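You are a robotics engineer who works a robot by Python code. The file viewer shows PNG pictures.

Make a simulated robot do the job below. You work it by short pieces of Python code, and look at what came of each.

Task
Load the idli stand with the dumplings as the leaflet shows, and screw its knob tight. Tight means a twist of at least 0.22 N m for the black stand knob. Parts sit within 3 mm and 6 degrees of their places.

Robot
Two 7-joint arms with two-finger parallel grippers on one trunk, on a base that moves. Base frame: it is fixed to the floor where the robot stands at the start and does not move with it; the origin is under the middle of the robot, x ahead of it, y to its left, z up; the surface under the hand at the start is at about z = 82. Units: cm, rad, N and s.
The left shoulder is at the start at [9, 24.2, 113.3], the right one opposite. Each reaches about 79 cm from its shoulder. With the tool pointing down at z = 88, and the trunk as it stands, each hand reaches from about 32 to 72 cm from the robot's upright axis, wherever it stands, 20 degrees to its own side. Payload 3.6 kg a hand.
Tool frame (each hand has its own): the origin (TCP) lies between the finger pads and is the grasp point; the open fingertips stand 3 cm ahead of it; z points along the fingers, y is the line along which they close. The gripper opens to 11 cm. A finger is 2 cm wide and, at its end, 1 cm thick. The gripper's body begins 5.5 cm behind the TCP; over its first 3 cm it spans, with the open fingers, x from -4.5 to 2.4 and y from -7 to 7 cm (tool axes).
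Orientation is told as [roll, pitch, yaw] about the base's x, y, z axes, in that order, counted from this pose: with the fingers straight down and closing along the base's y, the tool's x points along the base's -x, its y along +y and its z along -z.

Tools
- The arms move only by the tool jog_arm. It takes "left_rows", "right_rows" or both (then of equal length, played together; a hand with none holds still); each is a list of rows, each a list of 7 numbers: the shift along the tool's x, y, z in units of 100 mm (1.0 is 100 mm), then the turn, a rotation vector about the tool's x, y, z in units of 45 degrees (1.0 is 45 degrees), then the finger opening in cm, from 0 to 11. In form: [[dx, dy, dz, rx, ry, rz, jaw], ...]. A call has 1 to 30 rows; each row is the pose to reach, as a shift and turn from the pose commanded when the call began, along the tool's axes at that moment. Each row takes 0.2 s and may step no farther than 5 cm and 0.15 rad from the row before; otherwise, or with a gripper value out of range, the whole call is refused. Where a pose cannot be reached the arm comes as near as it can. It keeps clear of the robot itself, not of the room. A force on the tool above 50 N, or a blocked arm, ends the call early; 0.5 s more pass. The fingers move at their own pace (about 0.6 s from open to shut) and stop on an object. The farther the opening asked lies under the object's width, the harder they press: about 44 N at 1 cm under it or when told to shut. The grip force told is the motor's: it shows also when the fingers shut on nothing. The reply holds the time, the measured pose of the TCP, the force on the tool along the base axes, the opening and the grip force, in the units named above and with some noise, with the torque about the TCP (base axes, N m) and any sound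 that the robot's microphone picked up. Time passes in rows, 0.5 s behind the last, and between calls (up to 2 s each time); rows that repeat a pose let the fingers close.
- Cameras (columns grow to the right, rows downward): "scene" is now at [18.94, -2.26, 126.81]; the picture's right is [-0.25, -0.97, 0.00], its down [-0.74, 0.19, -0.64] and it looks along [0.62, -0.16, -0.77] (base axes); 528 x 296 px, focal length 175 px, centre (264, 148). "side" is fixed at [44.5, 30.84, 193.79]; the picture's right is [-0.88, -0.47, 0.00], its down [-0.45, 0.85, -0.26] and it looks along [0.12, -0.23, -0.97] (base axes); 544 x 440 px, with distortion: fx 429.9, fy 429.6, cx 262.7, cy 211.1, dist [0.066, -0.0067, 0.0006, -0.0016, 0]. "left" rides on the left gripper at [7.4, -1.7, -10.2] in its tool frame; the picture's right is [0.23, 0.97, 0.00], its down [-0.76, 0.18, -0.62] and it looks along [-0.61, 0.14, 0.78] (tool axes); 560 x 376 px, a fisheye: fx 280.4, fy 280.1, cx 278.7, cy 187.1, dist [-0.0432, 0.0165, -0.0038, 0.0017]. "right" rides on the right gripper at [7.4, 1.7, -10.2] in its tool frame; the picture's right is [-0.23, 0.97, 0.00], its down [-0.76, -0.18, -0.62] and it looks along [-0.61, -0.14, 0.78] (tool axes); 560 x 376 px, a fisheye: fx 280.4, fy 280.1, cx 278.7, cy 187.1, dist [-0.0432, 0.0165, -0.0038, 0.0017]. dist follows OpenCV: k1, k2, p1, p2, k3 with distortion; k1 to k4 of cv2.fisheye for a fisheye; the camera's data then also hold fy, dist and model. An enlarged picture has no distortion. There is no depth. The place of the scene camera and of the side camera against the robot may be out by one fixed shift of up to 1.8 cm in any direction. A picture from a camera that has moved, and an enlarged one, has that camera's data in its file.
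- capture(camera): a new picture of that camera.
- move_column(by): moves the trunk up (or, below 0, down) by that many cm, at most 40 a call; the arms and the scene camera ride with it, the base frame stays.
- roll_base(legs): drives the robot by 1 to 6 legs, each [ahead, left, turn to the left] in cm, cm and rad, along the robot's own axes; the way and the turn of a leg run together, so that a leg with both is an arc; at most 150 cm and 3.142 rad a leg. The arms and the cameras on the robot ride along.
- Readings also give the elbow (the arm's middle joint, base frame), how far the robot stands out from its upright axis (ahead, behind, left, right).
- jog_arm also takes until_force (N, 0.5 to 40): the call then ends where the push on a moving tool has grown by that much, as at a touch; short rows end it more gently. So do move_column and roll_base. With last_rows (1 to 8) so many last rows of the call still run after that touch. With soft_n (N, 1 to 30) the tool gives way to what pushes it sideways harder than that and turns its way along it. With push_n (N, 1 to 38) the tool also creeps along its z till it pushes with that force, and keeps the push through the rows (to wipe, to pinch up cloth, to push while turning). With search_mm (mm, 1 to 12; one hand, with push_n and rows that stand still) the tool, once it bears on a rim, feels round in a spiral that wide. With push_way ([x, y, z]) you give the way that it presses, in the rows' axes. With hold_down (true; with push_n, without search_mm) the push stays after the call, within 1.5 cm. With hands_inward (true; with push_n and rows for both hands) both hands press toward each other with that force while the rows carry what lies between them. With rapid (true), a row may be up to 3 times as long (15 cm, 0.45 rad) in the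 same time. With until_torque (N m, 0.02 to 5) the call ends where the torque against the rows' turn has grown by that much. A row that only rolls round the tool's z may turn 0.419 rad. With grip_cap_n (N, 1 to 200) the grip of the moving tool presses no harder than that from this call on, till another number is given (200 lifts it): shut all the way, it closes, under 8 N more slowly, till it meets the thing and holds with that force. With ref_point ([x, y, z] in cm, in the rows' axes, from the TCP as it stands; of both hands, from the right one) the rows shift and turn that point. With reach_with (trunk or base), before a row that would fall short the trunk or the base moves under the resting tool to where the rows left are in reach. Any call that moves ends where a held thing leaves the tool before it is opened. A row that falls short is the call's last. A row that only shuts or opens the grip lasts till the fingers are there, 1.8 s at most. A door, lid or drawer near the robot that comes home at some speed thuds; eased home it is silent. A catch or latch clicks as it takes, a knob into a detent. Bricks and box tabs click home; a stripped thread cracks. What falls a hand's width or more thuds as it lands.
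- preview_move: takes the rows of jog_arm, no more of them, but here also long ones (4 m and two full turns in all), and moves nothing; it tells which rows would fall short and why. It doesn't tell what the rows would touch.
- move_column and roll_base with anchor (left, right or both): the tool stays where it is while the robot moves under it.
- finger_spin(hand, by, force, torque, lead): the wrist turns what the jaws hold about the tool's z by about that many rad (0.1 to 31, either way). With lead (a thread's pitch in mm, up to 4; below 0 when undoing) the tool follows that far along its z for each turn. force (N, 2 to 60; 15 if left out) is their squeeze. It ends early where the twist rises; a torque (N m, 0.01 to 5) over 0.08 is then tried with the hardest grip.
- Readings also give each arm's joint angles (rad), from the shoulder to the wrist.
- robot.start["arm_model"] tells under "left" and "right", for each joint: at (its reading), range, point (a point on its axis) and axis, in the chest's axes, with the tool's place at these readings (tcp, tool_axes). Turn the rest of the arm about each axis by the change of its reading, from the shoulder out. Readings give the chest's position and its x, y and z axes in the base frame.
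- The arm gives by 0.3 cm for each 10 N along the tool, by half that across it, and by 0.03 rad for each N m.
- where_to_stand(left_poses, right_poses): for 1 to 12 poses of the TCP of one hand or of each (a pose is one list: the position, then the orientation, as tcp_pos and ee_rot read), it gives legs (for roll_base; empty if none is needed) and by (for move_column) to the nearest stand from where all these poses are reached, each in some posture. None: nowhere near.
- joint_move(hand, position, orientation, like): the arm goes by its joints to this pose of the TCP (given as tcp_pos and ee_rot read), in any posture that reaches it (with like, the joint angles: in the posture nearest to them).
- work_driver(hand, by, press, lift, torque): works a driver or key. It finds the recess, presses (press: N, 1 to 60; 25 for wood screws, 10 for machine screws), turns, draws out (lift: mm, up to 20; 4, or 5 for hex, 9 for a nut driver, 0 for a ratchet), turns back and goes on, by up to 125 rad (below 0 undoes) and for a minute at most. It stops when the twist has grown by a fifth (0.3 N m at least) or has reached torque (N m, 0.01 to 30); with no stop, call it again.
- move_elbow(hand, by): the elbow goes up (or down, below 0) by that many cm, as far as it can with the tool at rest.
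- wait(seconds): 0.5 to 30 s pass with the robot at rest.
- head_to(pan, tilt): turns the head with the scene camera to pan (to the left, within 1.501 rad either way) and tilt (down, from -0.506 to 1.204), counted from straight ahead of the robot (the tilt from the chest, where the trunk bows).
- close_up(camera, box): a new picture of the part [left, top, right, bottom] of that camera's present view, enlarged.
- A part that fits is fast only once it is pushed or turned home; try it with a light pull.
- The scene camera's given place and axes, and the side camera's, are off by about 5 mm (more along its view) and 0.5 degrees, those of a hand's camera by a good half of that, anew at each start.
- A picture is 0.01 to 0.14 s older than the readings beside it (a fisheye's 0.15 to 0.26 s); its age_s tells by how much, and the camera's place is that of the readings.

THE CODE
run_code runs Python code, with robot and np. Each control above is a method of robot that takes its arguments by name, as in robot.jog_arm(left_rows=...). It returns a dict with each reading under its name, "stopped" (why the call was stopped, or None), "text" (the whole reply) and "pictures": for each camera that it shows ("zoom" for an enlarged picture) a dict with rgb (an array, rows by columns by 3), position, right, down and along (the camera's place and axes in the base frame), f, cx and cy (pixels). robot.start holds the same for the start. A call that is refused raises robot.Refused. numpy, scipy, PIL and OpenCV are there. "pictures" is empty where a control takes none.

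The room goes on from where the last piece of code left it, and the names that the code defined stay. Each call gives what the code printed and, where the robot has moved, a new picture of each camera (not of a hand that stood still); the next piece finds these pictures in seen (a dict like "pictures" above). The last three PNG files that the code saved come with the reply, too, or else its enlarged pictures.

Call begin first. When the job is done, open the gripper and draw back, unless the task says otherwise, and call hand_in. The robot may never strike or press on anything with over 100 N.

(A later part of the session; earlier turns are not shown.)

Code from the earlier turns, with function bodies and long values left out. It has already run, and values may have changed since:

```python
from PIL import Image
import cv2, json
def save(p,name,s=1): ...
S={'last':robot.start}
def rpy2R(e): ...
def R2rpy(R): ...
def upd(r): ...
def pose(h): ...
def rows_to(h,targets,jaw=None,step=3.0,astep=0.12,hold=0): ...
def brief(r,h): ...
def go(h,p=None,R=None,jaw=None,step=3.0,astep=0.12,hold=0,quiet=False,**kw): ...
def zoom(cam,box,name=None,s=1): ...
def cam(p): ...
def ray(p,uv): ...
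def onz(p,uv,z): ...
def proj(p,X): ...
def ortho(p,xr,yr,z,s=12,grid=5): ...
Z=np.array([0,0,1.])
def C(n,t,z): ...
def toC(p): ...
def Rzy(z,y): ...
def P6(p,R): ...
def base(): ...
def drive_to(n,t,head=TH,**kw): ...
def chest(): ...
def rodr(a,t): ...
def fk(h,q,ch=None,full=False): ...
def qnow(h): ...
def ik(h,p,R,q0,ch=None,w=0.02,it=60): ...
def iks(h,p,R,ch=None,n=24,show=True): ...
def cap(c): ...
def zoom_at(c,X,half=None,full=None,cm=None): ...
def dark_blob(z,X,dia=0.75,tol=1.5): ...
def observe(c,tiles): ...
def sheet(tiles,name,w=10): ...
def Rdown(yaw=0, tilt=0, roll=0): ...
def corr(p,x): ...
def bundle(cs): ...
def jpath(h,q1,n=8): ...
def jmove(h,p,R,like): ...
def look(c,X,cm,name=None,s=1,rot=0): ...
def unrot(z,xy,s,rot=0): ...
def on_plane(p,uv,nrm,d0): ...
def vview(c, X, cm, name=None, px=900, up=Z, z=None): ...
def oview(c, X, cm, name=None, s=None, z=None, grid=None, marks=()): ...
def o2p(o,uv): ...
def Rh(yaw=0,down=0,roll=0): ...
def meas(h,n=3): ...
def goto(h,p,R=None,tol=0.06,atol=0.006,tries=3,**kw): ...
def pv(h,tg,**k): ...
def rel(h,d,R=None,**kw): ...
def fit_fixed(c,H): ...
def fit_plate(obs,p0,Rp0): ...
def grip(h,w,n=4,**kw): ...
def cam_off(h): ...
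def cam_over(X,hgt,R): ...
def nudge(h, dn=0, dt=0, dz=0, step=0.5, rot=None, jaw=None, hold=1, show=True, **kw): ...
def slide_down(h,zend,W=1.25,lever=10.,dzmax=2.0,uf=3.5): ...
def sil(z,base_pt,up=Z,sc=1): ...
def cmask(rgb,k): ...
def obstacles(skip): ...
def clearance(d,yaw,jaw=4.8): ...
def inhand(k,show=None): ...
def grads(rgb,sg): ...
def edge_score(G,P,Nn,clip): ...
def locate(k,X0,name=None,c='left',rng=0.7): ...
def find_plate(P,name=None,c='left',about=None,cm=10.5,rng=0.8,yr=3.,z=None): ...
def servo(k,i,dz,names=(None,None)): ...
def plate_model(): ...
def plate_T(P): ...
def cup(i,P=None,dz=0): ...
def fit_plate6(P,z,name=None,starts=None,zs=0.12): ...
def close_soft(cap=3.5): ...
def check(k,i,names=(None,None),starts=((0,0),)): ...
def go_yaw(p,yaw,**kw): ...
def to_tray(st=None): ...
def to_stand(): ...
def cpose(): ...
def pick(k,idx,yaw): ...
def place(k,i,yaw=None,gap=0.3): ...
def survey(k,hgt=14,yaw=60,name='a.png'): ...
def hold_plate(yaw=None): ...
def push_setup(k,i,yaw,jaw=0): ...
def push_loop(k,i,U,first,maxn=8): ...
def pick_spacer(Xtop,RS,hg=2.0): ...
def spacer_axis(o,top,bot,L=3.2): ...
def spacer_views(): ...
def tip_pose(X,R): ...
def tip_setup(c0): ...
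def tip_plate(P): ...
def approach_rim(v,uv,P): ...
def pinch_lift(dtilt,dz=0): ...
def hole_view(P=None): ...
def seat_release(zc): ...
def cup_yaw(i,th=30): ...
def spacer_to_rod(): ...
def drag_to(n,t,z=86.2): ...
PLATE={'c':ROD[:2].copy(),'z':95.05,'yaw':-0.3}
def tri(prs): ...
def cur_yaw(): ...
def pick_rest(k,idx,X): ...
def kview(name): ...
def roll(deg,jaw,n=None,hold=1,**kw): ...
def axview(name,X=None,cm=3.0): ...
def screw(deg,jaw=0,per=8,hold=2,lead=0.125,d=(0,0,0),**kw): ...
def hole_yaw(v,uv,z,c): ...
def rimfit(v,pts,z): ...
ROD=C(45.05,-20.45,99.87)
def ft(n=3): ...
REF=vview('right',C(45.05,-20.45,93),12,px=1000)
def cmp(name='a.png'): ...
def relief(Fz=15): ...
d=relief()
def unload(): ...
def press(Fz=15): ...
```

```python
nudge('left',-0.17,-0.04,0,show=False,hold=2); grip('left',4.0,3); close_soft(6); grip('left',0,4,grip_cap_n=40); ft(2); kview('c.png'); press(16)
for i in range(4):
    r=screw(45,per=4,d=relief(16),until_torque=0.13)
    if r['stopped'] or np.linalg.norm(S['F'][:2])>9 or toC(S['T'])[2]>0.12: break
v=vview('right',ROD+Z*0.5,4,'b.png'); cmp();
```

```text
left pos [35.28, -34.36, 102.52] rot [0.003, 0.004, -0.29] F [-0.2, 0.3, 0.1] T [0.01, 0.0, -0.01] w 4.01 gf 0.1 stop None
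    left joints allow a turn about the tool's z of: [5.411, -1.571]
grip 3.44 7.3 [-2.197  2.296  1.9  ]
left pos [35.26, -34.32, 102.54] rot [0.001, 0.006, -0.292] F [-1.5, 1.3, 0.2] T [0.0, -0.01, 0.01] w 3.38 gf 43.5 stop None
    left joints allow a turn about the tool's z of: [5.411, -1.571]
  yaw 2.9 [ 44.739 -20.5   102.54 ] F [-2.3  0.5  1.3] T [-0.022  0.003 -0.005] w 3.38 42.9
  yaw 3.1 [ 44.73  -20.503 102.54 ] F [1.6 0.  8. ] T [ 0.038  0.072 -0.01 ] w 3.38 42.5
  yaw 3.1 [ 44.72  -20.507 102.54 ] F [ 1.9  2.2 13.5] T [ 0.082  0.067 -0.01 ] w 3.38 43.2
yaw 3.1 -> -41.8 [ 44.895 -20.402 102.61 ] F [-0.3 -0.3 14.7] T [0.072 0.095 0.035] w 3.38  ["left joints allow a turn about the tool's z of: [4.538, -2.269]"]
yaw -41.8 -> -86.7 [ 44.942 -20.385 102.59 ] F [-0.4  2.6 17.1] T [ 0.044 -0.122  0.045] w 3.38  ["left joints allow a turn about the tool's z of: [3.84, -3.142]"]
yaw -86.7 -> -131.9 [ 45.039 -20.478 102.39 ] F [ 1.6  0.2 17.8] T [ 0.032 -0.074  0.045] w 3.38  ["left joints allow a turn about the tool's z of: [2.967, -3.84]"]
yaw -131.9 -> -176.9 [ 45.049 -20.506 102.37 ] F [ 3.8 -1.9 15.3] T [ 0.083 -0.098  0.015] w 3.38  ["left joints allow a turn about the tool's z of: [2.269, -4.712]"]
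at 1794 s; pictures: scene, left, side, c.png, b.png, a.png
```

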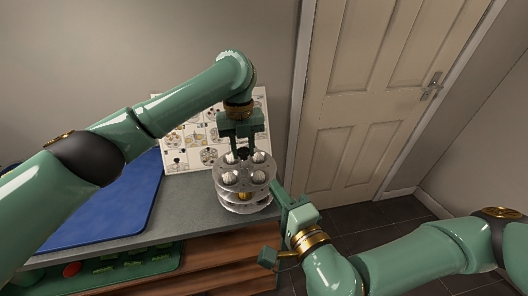

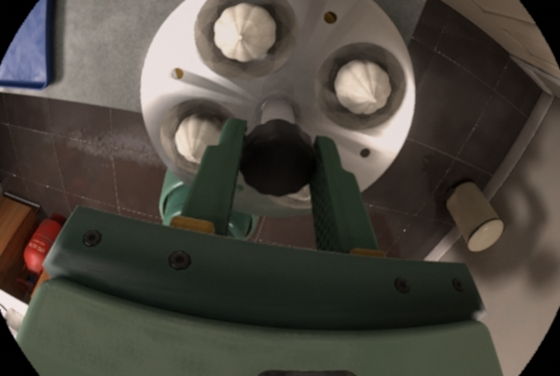

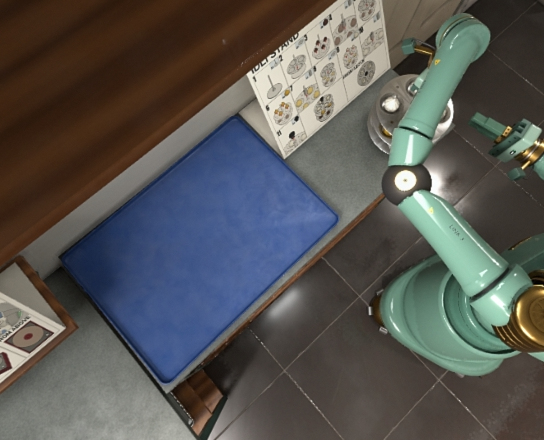

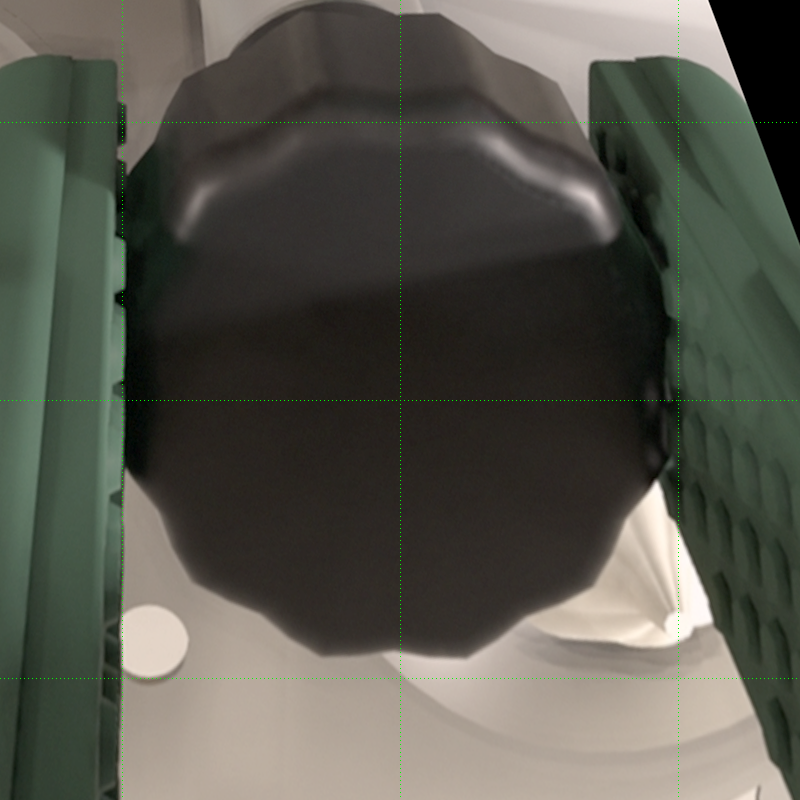

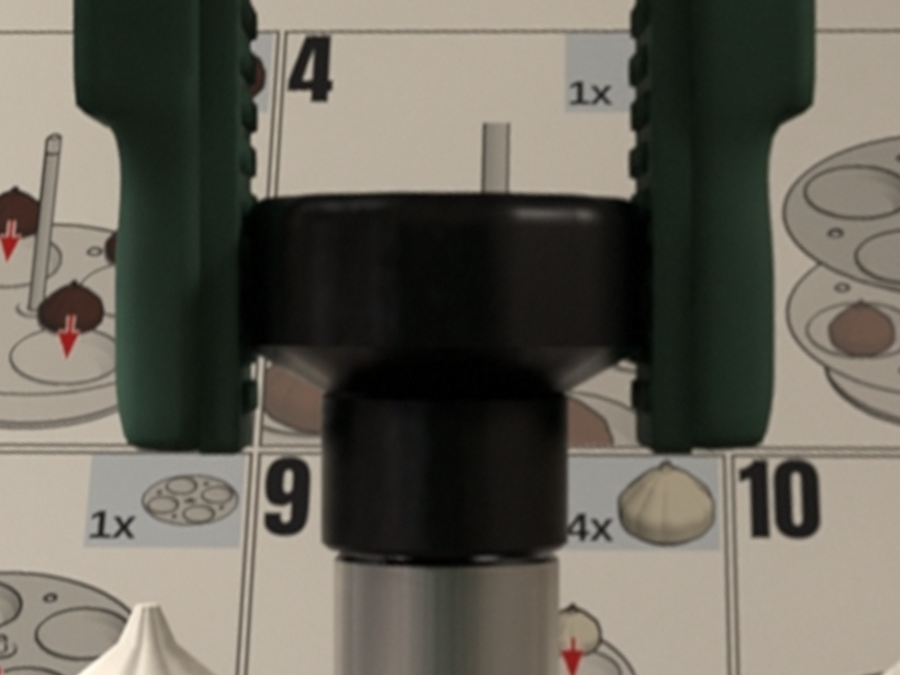

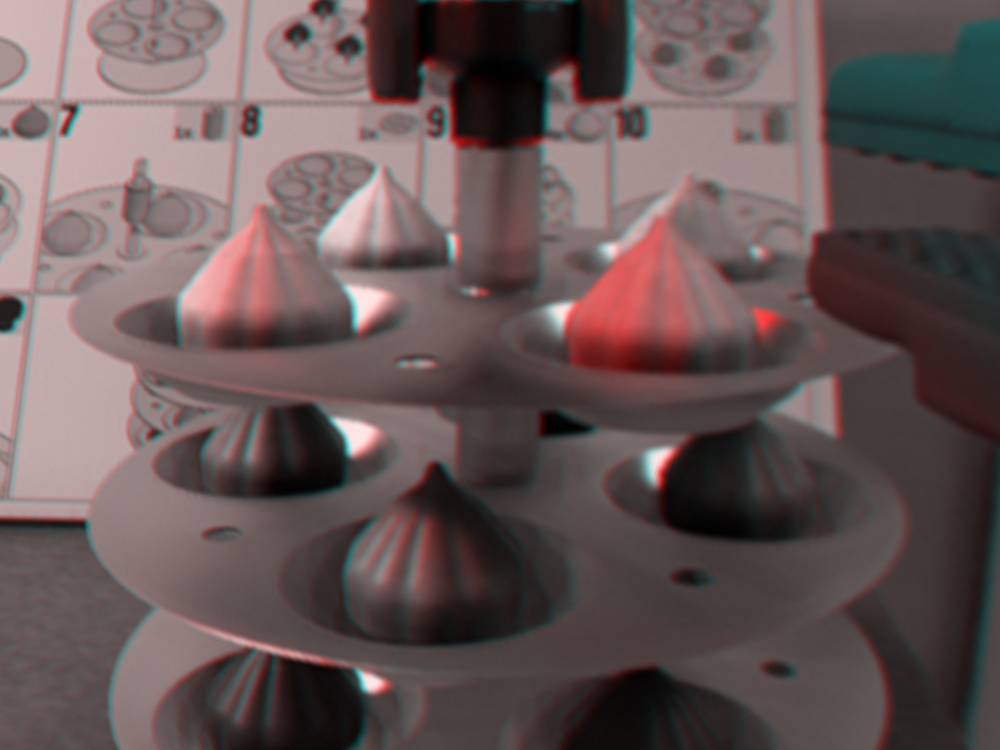

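```python
def track():
    v=vview('right',C(45.05,-20.45,93),12,px=1000); a=REF['rgb'].astype('float32').mean(2); b=v['rgb'].astype('float32').mean(2); out=[]
    for (u,w,hw,hh) in ((140,210,60,60),(661,270,60,50),(440,550,70,60),(692,578,35,20),(778,669,30,18)):
        t=a[w-hh:w+hh,u-hw:u+hw]; x0=max(0,u-hw-50); y0=max(0,w-hh-25); m=cv2.matchTemplate(b[y0:w+hh+25,x0:u+hw+50],t,cv2.TM_CCOEFF_NORMED); j,i=np.unravel_index(m.argmax(),m.shape); out.append(np.array([x0+i-(u-hw),y0+j-(w-hh)]))
    d=[o-out[0] for o in out[1:]]; print('   px shift top,mid,midhole,bot',[tuple(int(q) for q in x) for x in d]); return max(np.abs(x).max() for x in d)
unload(); grip('left',4.8,5); roll(-180,4.8,until_force=4); ft(1); kview('a.png'); track()
```

```text
yaw -176.8 [ 45.049 -20.506 102.37 ] F [ 0.7 -3.   3.3] T [-0.046 -0.17   0.005] w 3.38 42.8
  yaw -176.8 [ 45.049 -20.506 102.37 ] F [ 1.2 -0.1  1. ] T [-0.083 -0.093  0.055] w 3.38 43.0
left pos [35.64, -34.44, 102.36] rot [0.004, -0.006, 2.855] F [-0.8, -0.3, 0.4] T [-0.01, 0.01, -0.01] w 4.8 gf 0.1 stop None
    left joints allow a turn about the tool's z of: [2.269, -4.712]
  yaw 2.9 [ 45.031 -20.396 102.47 ] F [ 0.3 -0.5 -0.2] T [ 0.007 -0.019 -0.01 ] w 4.8 0.0
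   px shift top,mid,midhole,bot [(-2, 1), (-1, -1), (-2, -1), (-2, -2)]
at 1803 s; pictures: scene, left, side, a.png
```

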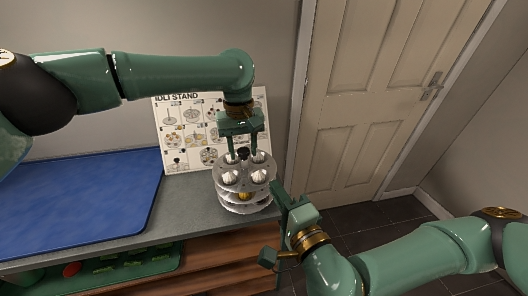

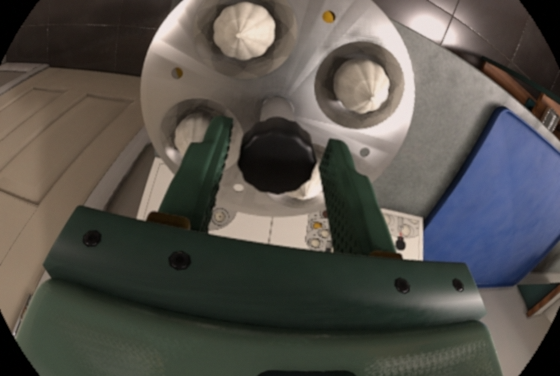

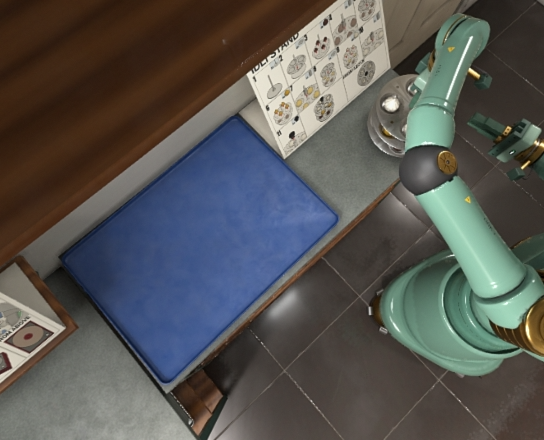

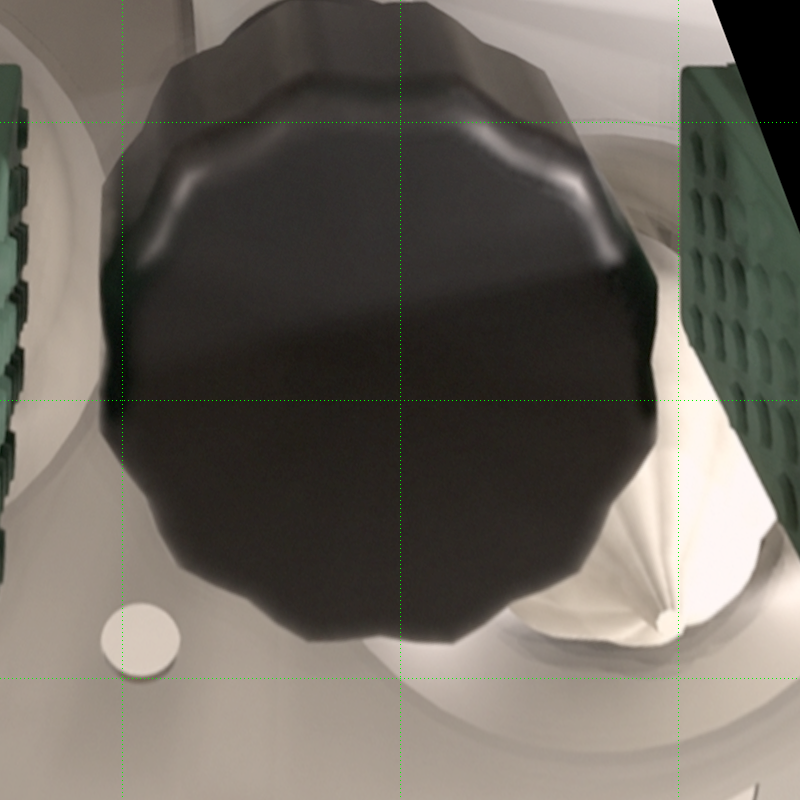

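```python
nudge('left',-0.11,-0.08,-0.1,show=False,hold=2); grip('left',4.0,3); close_soft(6); grip('left',0,4,grip_cap_n=45); ft(2); press(18)
for i in range(12):
    r=screw(15,per=2,d=relief(18),until_torque=0.12); m=track()
    if r['stopped'] or np.linalg.norm(S['F'][:2])>9 or toC(S['T'])[2]>0.11 or m>7: break
v=vview('right',ROD+Z*0.5,4,'b.png'); cmp();
```

```text
left pos [35.5, -34.31, 102.26] rot [0.0, 0.007, -0.294] F [0.4, 0.4, 0.0] T [0.02, 0.04, 0.0] w 3.98 gf 0.0 stop None
    left joints allow a turn about the tool's z of: [5.411, -1.571]
grip 3.47 5.5 [0.727 0.046 0.6  ]
left pos [35.31, -34.45, 102.32] rot [-0.001, 0.005, -0.291] F [-0.5, 2.1, 1.0] T [-0.02, 0.0, 0.02] w 3.4 gf 42.3 stop None
    left joints allow a turn about the tool's z of: [5.411, -1.571]
  yaw 2.9 [ 44.82  -20.609 102.32 ] F [-2.   0.8  1.1] T [-0.002  0.005  0.   ] w 3.4 42.5
  yaw 2.9 [ 44.83  -20.606 102.32 ] F [-3.3  2.2  9.4] T [0.034 0.054 0.035] w 3.4 42.1
  yaw 2.9 [ 44.82  -20.609 102.31 ] F [ 1.1  1.7 15.9] T [ 0.106  0.091 -0.02 ] w 3.4 41.9
yaw 2.9 -> -12.0 [ 44.81  -20.581 102.31 ] F [ 1.6  3.  18.4] T [ 0.017 -0.079  0.03 ] w 3.4  ["left joints allow a turn about the tool's z of: [5.061, -1.745]"]
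   px shift top,mid,midhole,bot [(1, 0), (2, -1), (1, -1), (0, -2)]
yaw -12.0 -> -26.9 [ 44.832 -20.552 102.3  ] F [-1.1  2.1 15.5] T [ 0.032 -0.105  0.045] w 3.4  ["left joints allow a turn about the tool's z of: [4.887, -2.094]"]
   px shift top,mid,midhole,bot [(1, 2), (2, 0), (1, 0), (1, -1)]
yaw -26.9 -> -41.8 [ 44.817 -20.302 102.24 ] F [ 2.1  0.3 17. ] T [ 0.052 -0.072  0.04 ] w 3.4  ["left joints allow a turn about the tool's z of: [4.538, -2.269]"]
   px shift top,mid,midhole,bot [(0, 2), (1, 0), (0, 0), (0, -1)]
yaw -41.8 -> -56.8 [ 44.855 -20.289 102.24 ] F [-1.4  1.3 19.2] T [ 0.081 -0.077  0.01 ] w 3.4  ["left joints allow a turn about the tool's z of: [4.363, -2.618]"]
   px shift top,mid,midhole,bot [(0, 2), (2, 0), (1, 0), (1, 0)]
yaw -56.8 -> -72.0 [ 44.869 -20.358 102.31 ] F [ 1.3  0.3 17.2] T [ 0.044 -0.08   0.065] w 3.4  ["left joints allow a turn about the tool's z of: [4.014, -2.793]"]
   px shift top,mid,midhole,bot [(-3, 1), (1, 0), (0, 0), (0, 0)]
yaw -72.0 -> -86.7 [ 44.897 -20.348 102.3  ] F [ 3.2  0.5 18. ] T [0.054 0.162 0.035] w 3.4  ["left joints allow a turn about the tool's z of: [3.84, -3.142]"]
   px shift top,mid,midhole,bot [(-43, 27), (1, 0), (0, -1), (0, -1)]
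at 1832 s; pictures: scene, left, side, b.png, a.png
```

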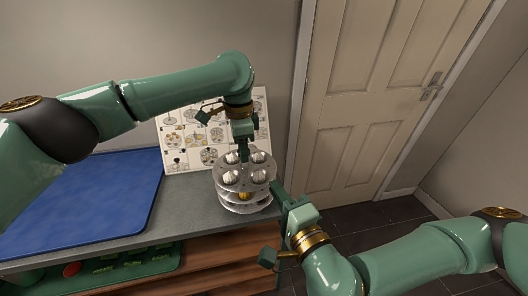

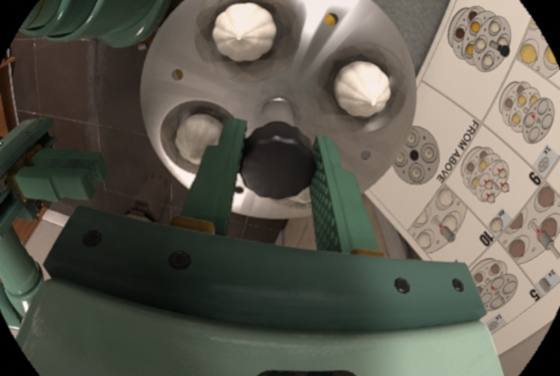

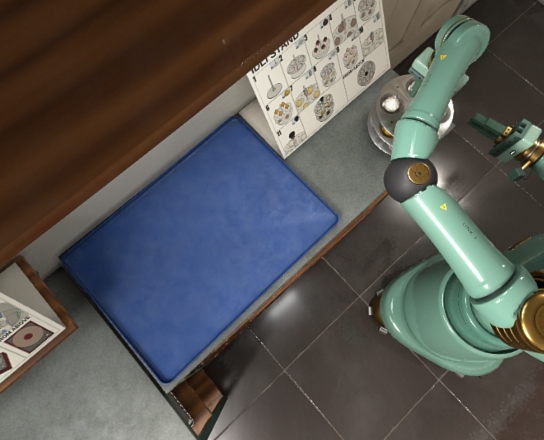

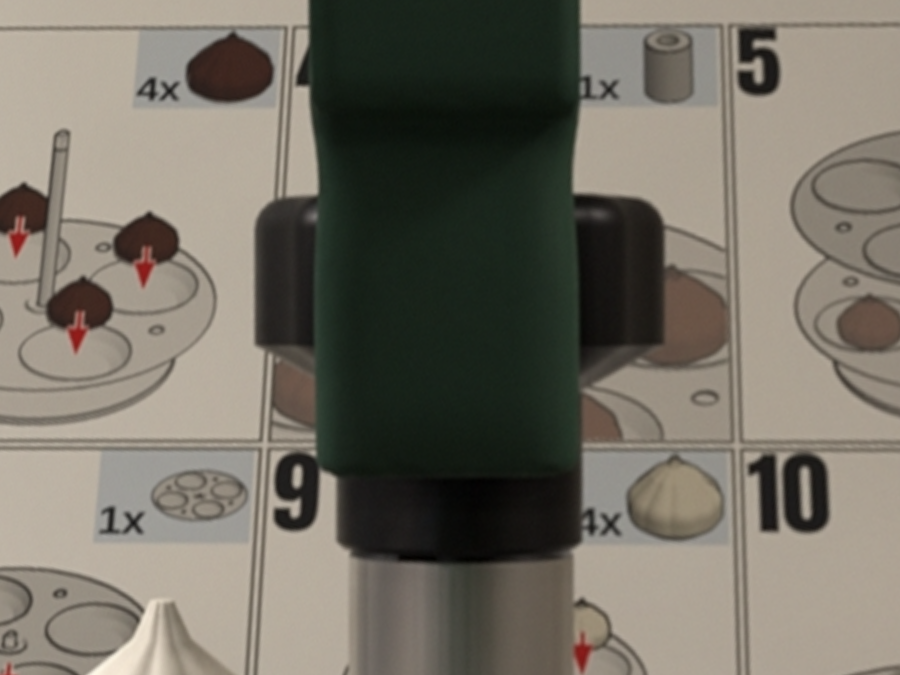

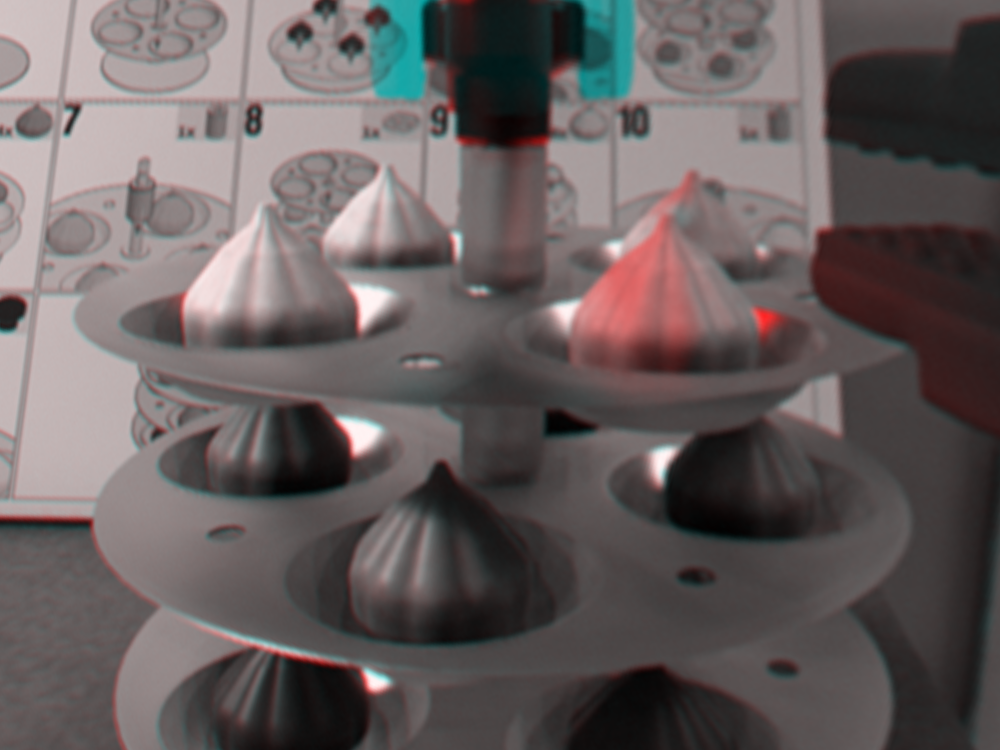

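```python
def track():
    v=vview('right',C(45.05,-20.45,93),12,px=1000); a=REF['rgb'].astype('float32').mean(2); b=v['rgb'].astype('float32').mean(2); out=[]
    for (u,w,hw,hh) in ((140,210,60,60),(418,363,35,16),(440,550,70,60),(692,578,35,20),(778,669,30,18)):
        t=a[w-hh:w+hh,u-hw:u+hw]; x0=max(0,u-hw-50); y0=max(0,w-hh-15); m=cv2.matchTemplate(b[y0:w+hh+15,x0:u+hw+50],t,cv2.TM_CCOEFF_NORMED); j,i=np.unravel_index(m.argmax(),m.shape); out.append(np.array([x0+i-(u-hw),y0+j-(w-hh)]))
    d=[o-out[0] for o in out[1:]]; print('   px shift top,mid,midhole,bot',[tuple(int(q) for q in x) for x in d]); return max(np.abs(x).max() for x in d)
track()
for i in range(6):
    r=screw(15,per=2,d=relief(18),until_torque=0.12); m=track()
    if r['stopped'] or np.linalg.norm(S['F'][:2])>9 or toC(S['T'])[2]>0.11 or m>7: break
v=vview('right',ROD+Z*0.5,4,'b.png'); cmp();
```

```text
px shift top,mid,midhole,bot [(0, 1), (1, 0), (0, -1), (0, -1)]
yaw -86.7 -> -101.8 [ 44.926 -20.37  102.29 ] F [ 0.5  4.4 20.2] T [0.118 0.249 0.03 ] w 3.4  ["left joints allow a turn about the tool's z of: [3.491, -3.316]"]
   px shift top,mid,midhole,bot [(2, 2), (3, 1), (2, 0), (3, 0)]
yaw -101.8 -> -116.9 [ 44.958 -20.401 102.19 ] F [ 6.4 -0.5 17.7] T [0.072 0.169 0.04 ] w 3.4  ["left joints allow a turn about the tool's z of: [3.316, -3.665]"]
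   px shift top,mid,midhole,bot [(-3, 2), (-1, 1), (-1, 1), (1, -2)]
yaw -116.9 -> -132.0 [ 44.981 -20.435 102.18 ] F [ 2.9 -0.3 18.2] T [0.113 0.189 0.045] w 3.4  ["left joints allow a turn about the tool's z of: [2.967, -3.84]"]
   px shift top,mid,midhole,bot [(-8, 1), (-2, 0), (-1, 1), (2, -1)]
at 1842 s; pictures: scene, left, side, b.png, a.png
```

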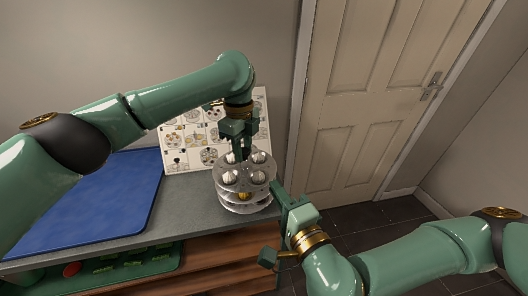

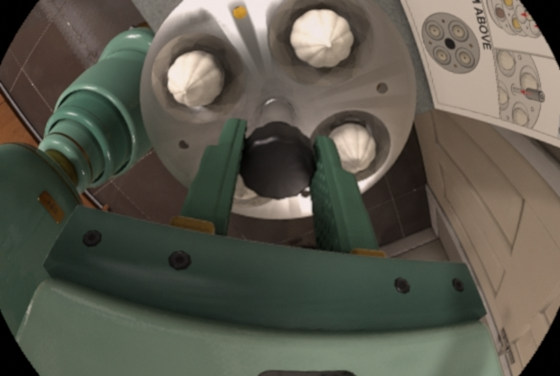

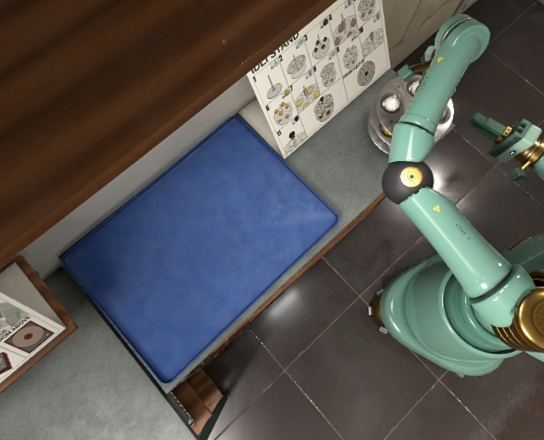

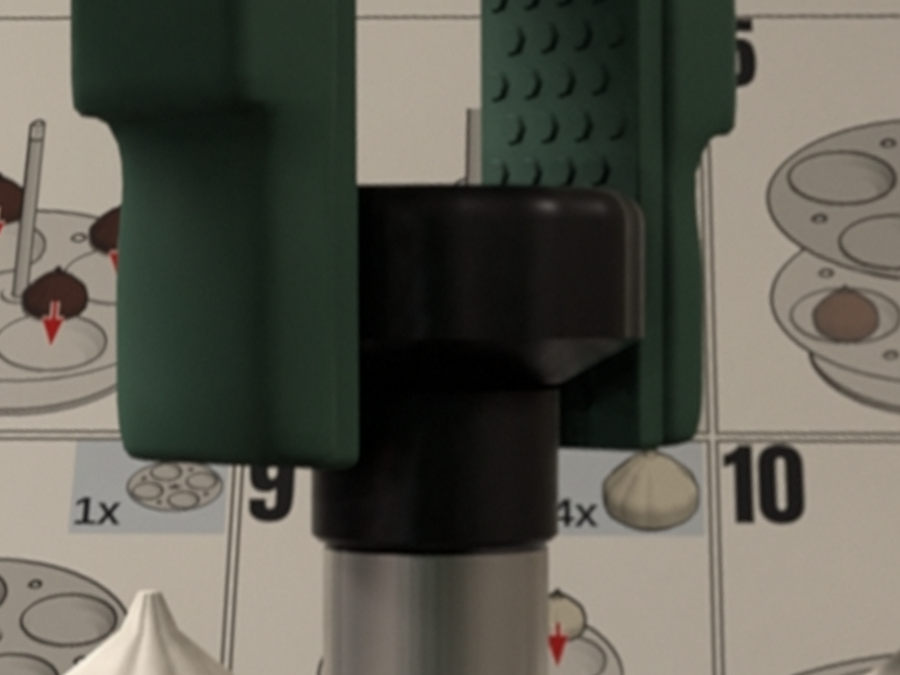

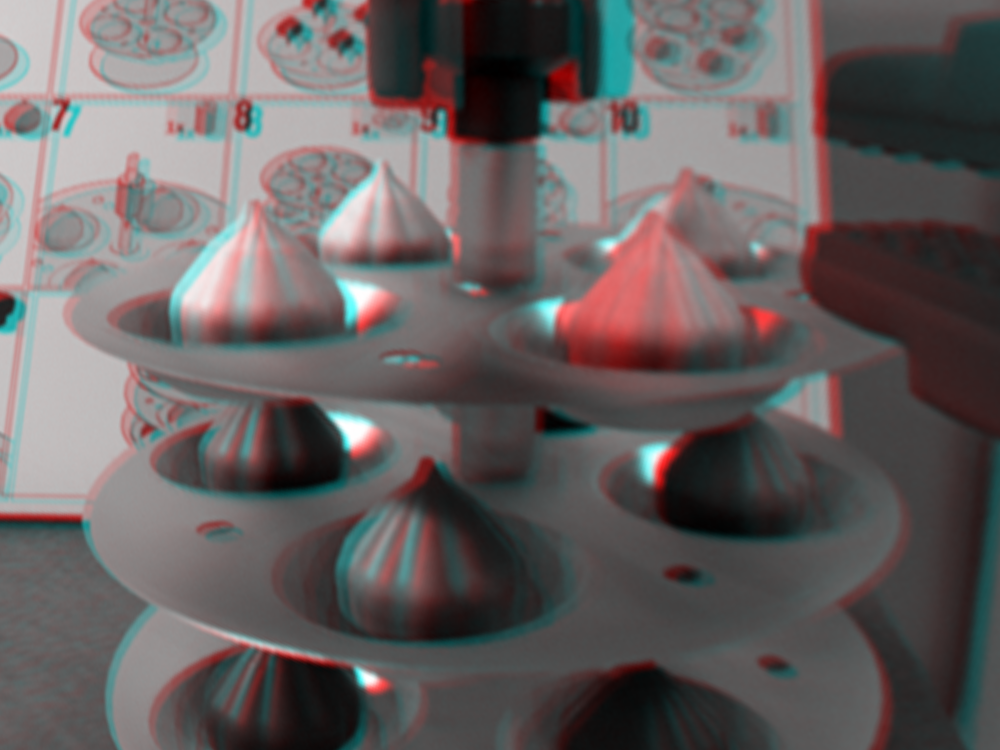

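```python
unload(); grip('left',4.8,5); roll(-150,4.8,until_force=4); ft(1)
zz=look('left',np.r_[ROD[:2],95.05],9); PLATE['c']=ROD[:2].copy(); PLATE['yaw']=-10.5; Q=fit_plate6(PLATE,zz,'c.png',starts=((0,0),)); PLATE['yaw']=Q['yaw']
c=np.r_[ROD[:2],95.03]; u=Rh(PLATE['yaw']+3,0)[:,2]; RH=Rh(3,0); ax=RH[:,2]; PH=c-7.3*u-3*ax
print(toC(PH)); pv('right',[(PH-4.8*ax,RH),(PH,RH)])
```

```text
yaw -132.0 [ 44.981 -20.435 102.185] F [1.2 0.1 4.8] T [0.052 0.003 0.035] w 3.4 42.3
  yaw -132.1 [ 44.994 -20.441 102.19 ] F [-1.5  1.6  1.2] T [-0.002  0.005  0.015] w 3.4 42.5
  yaw -132.1 [ 44.989 -20.427 102.19 ] F [ 1.  -2.6  0. ] T [-0.011 -0.014  0.025] w 3.4 42.4
left pos [35.57, -34.16, 102.41] rot [0.001, -0.006, -2.648] F [0.1, 0.1, -0.1] T [0.0, 0.0, 0.01] w 4.79 gf 0.1 stop None
    left joints allow a turn about the tool's z of: [2.967, -3.84]
  yaw 17.8 [ 45.092 -20.417 102.32 ] F [-0.3 -0.6  0.1] T [0.038 0.013 0.04 ] w 4.79 0.0
plate [ 44.93 -20.6   95.05] tilt -0.1 0.3 yaw -11.11 score 0.62
[ 34.827 -19.578  95.03 ]
5 every row is in reach
at 1853 s; pictures: scene, left, side, c.png
```

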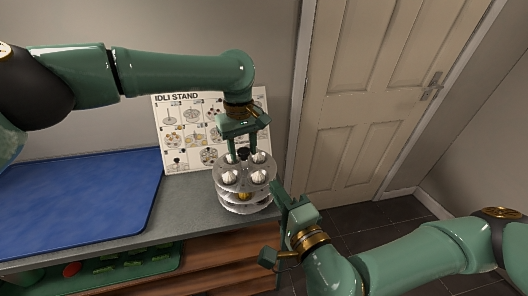

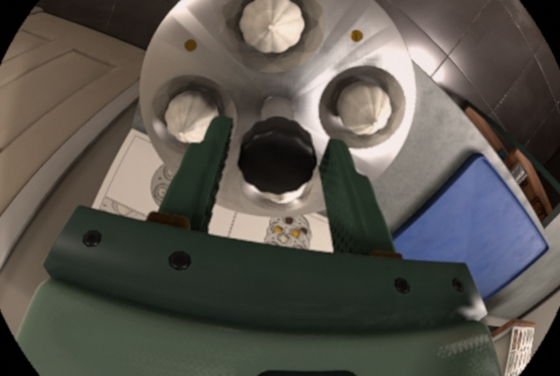

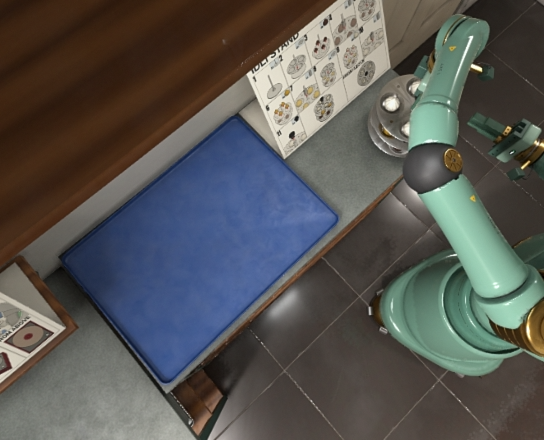

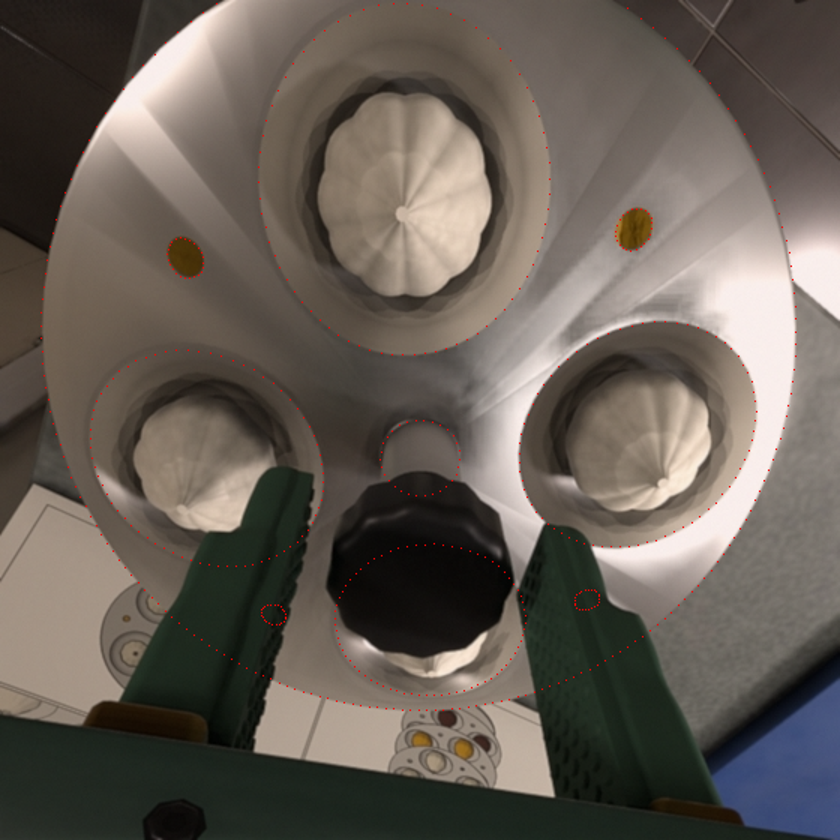

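```python
r=go('right',PH-4.8*ax,RH,jaw=1.5,step=1.2,until_force=4); assert not r['stopped'] and 'out of reach' not in r['text']
p,_=meas('right',2); e=toC(PH-4.8*ax-p); print(e); nudge('right',e[0]/2,e[1]/2,e[2]/2,show=False)
d=toC(ax*4.8); r=nudge('right',d[0],d[1],0,step=0.3,until_force=3); meas('right',1)
v=vview('right',c-8*u,3.5,'b.png'); look('left',c-8*u,4,'a.png');
```

```text
right pos [21.84, -28.88, 95.04] rot [1.572, 0.001, -1.859] F [-0.5, -0.4, -0.5] T [0.01, 0.01, 0.0] w 1.46 gf 0.0 stop None
    right joints allow a turn about the tool's z of: [3.491, -1.571]
[-0.218  0.05  -0.005]
right [ 34.864 -19.717  94.93 ] moved [4.77 0.19 0.  ] F [-0.9 -0.5  0.2] T [-0.01 -0.    0.  ] w 1.46
at 1862 s; pictures: scene, right, side, b.png, a.png
```

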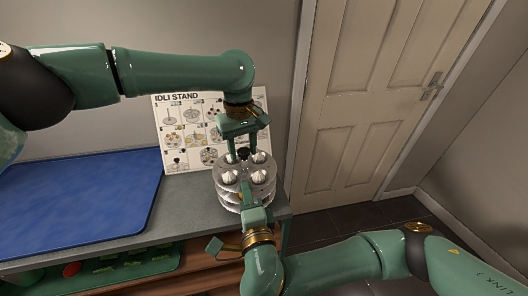

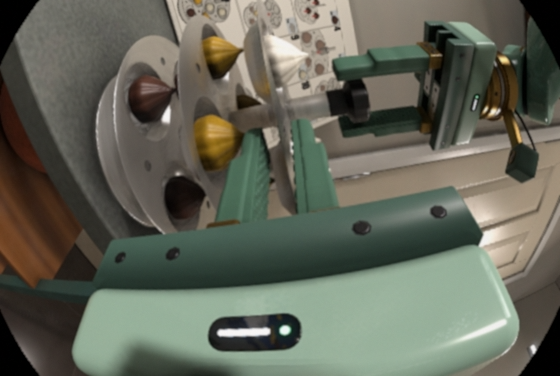

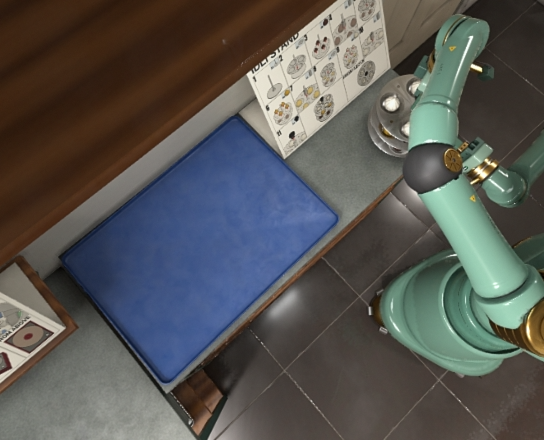

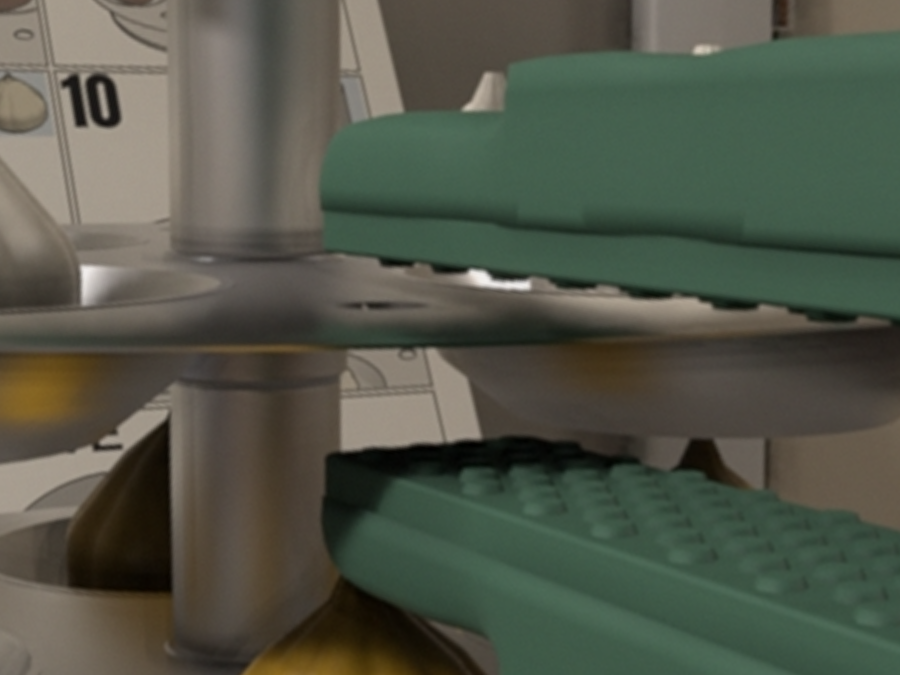

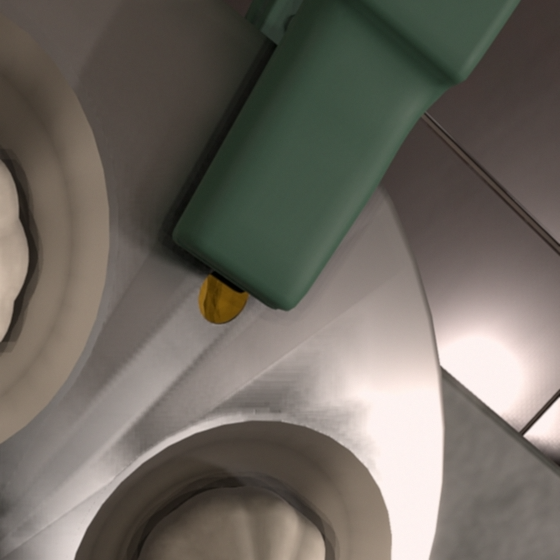

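```python
nudge('right',0,0,0.15,show=False); grip('right',0.6,4); meas('right',2); print(toC(pose('right')[0]),toC(S['F']))
v=vview('right',c-8*u,2.2,'b.png')
```

```text
right pos [26.31, -30.21, 95.08] rot [1.57, 0.002, -1.865] F [0.7, 0.0, 0.1] T [0.0, -0.02, -0.02] w 0.52 gf 0.1 stop None
    right joints allow a turn about the tool's z of: [4.189, -1.92]
[ 34.92  -19.634  95.075] [-0.138 -0.208 -0.45 ]
at 1865 s; pictures: scene, right, side, b.png
```

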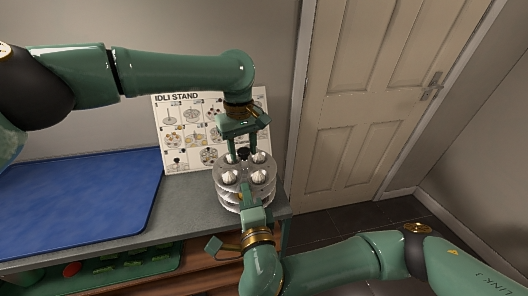

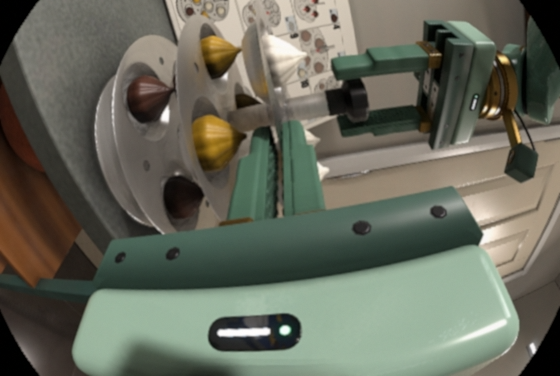

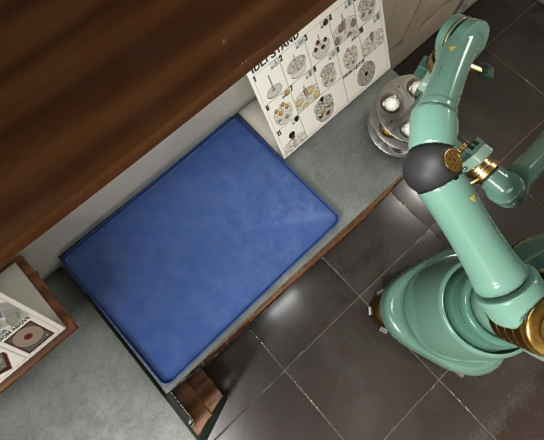

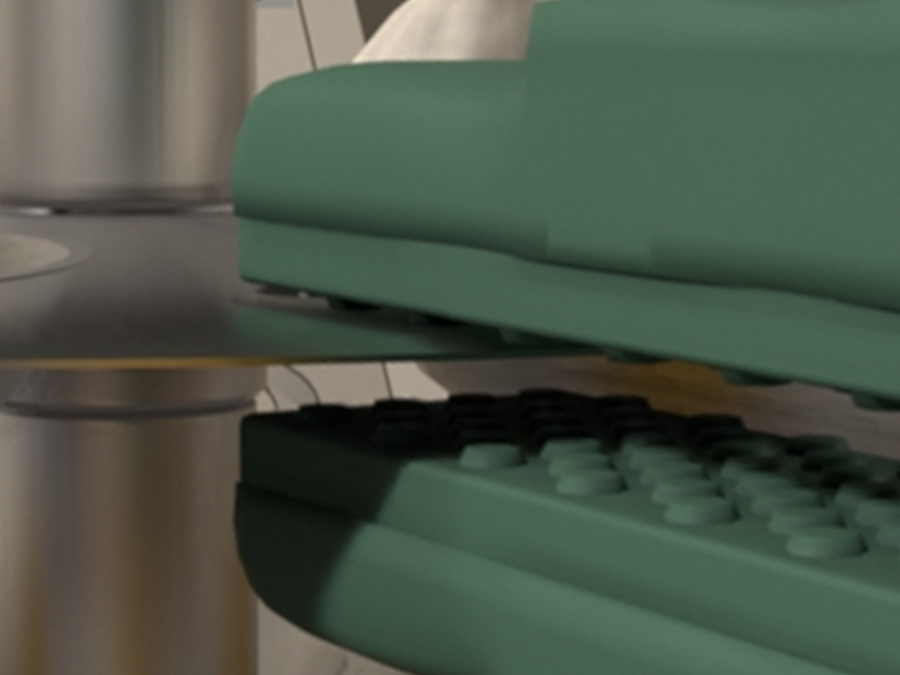

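```python
nudge('right',0,0,0.14,show=False); meas('right',1); v=vview('right',c-8*u,2.2,'a.png')
grip('right',0,6,grip_cap_n=10); meas('right',3); print(toC(pose('right')[0]),'F',toC(S['F']),'T',toC(S['T']),S['last']['right_grip_width'],S['last']['right_grip_force'])
v=vview('right',c-8*u,2.2,'b.png'); kview('c.png');
```

```text
right pos [26.38, -30.23, 95.09] rot [1.568, 0.0, -1.865] F [-1.5, 0.5, -0.1] T [-0.02, 0.01, 0.01] w 0.29 gf 9.0 stop None
    right joints allow a turn about the tool's z of: [4.189, -1.92]
[ 34.995 -19.628  95.09 ] F [-1.018  0.275 -0.033] T [-0.018  0.04   0.02 ] 0.29 10.0
at 1869 s; pictures: scene, side, a.png, b.png, c.png
```

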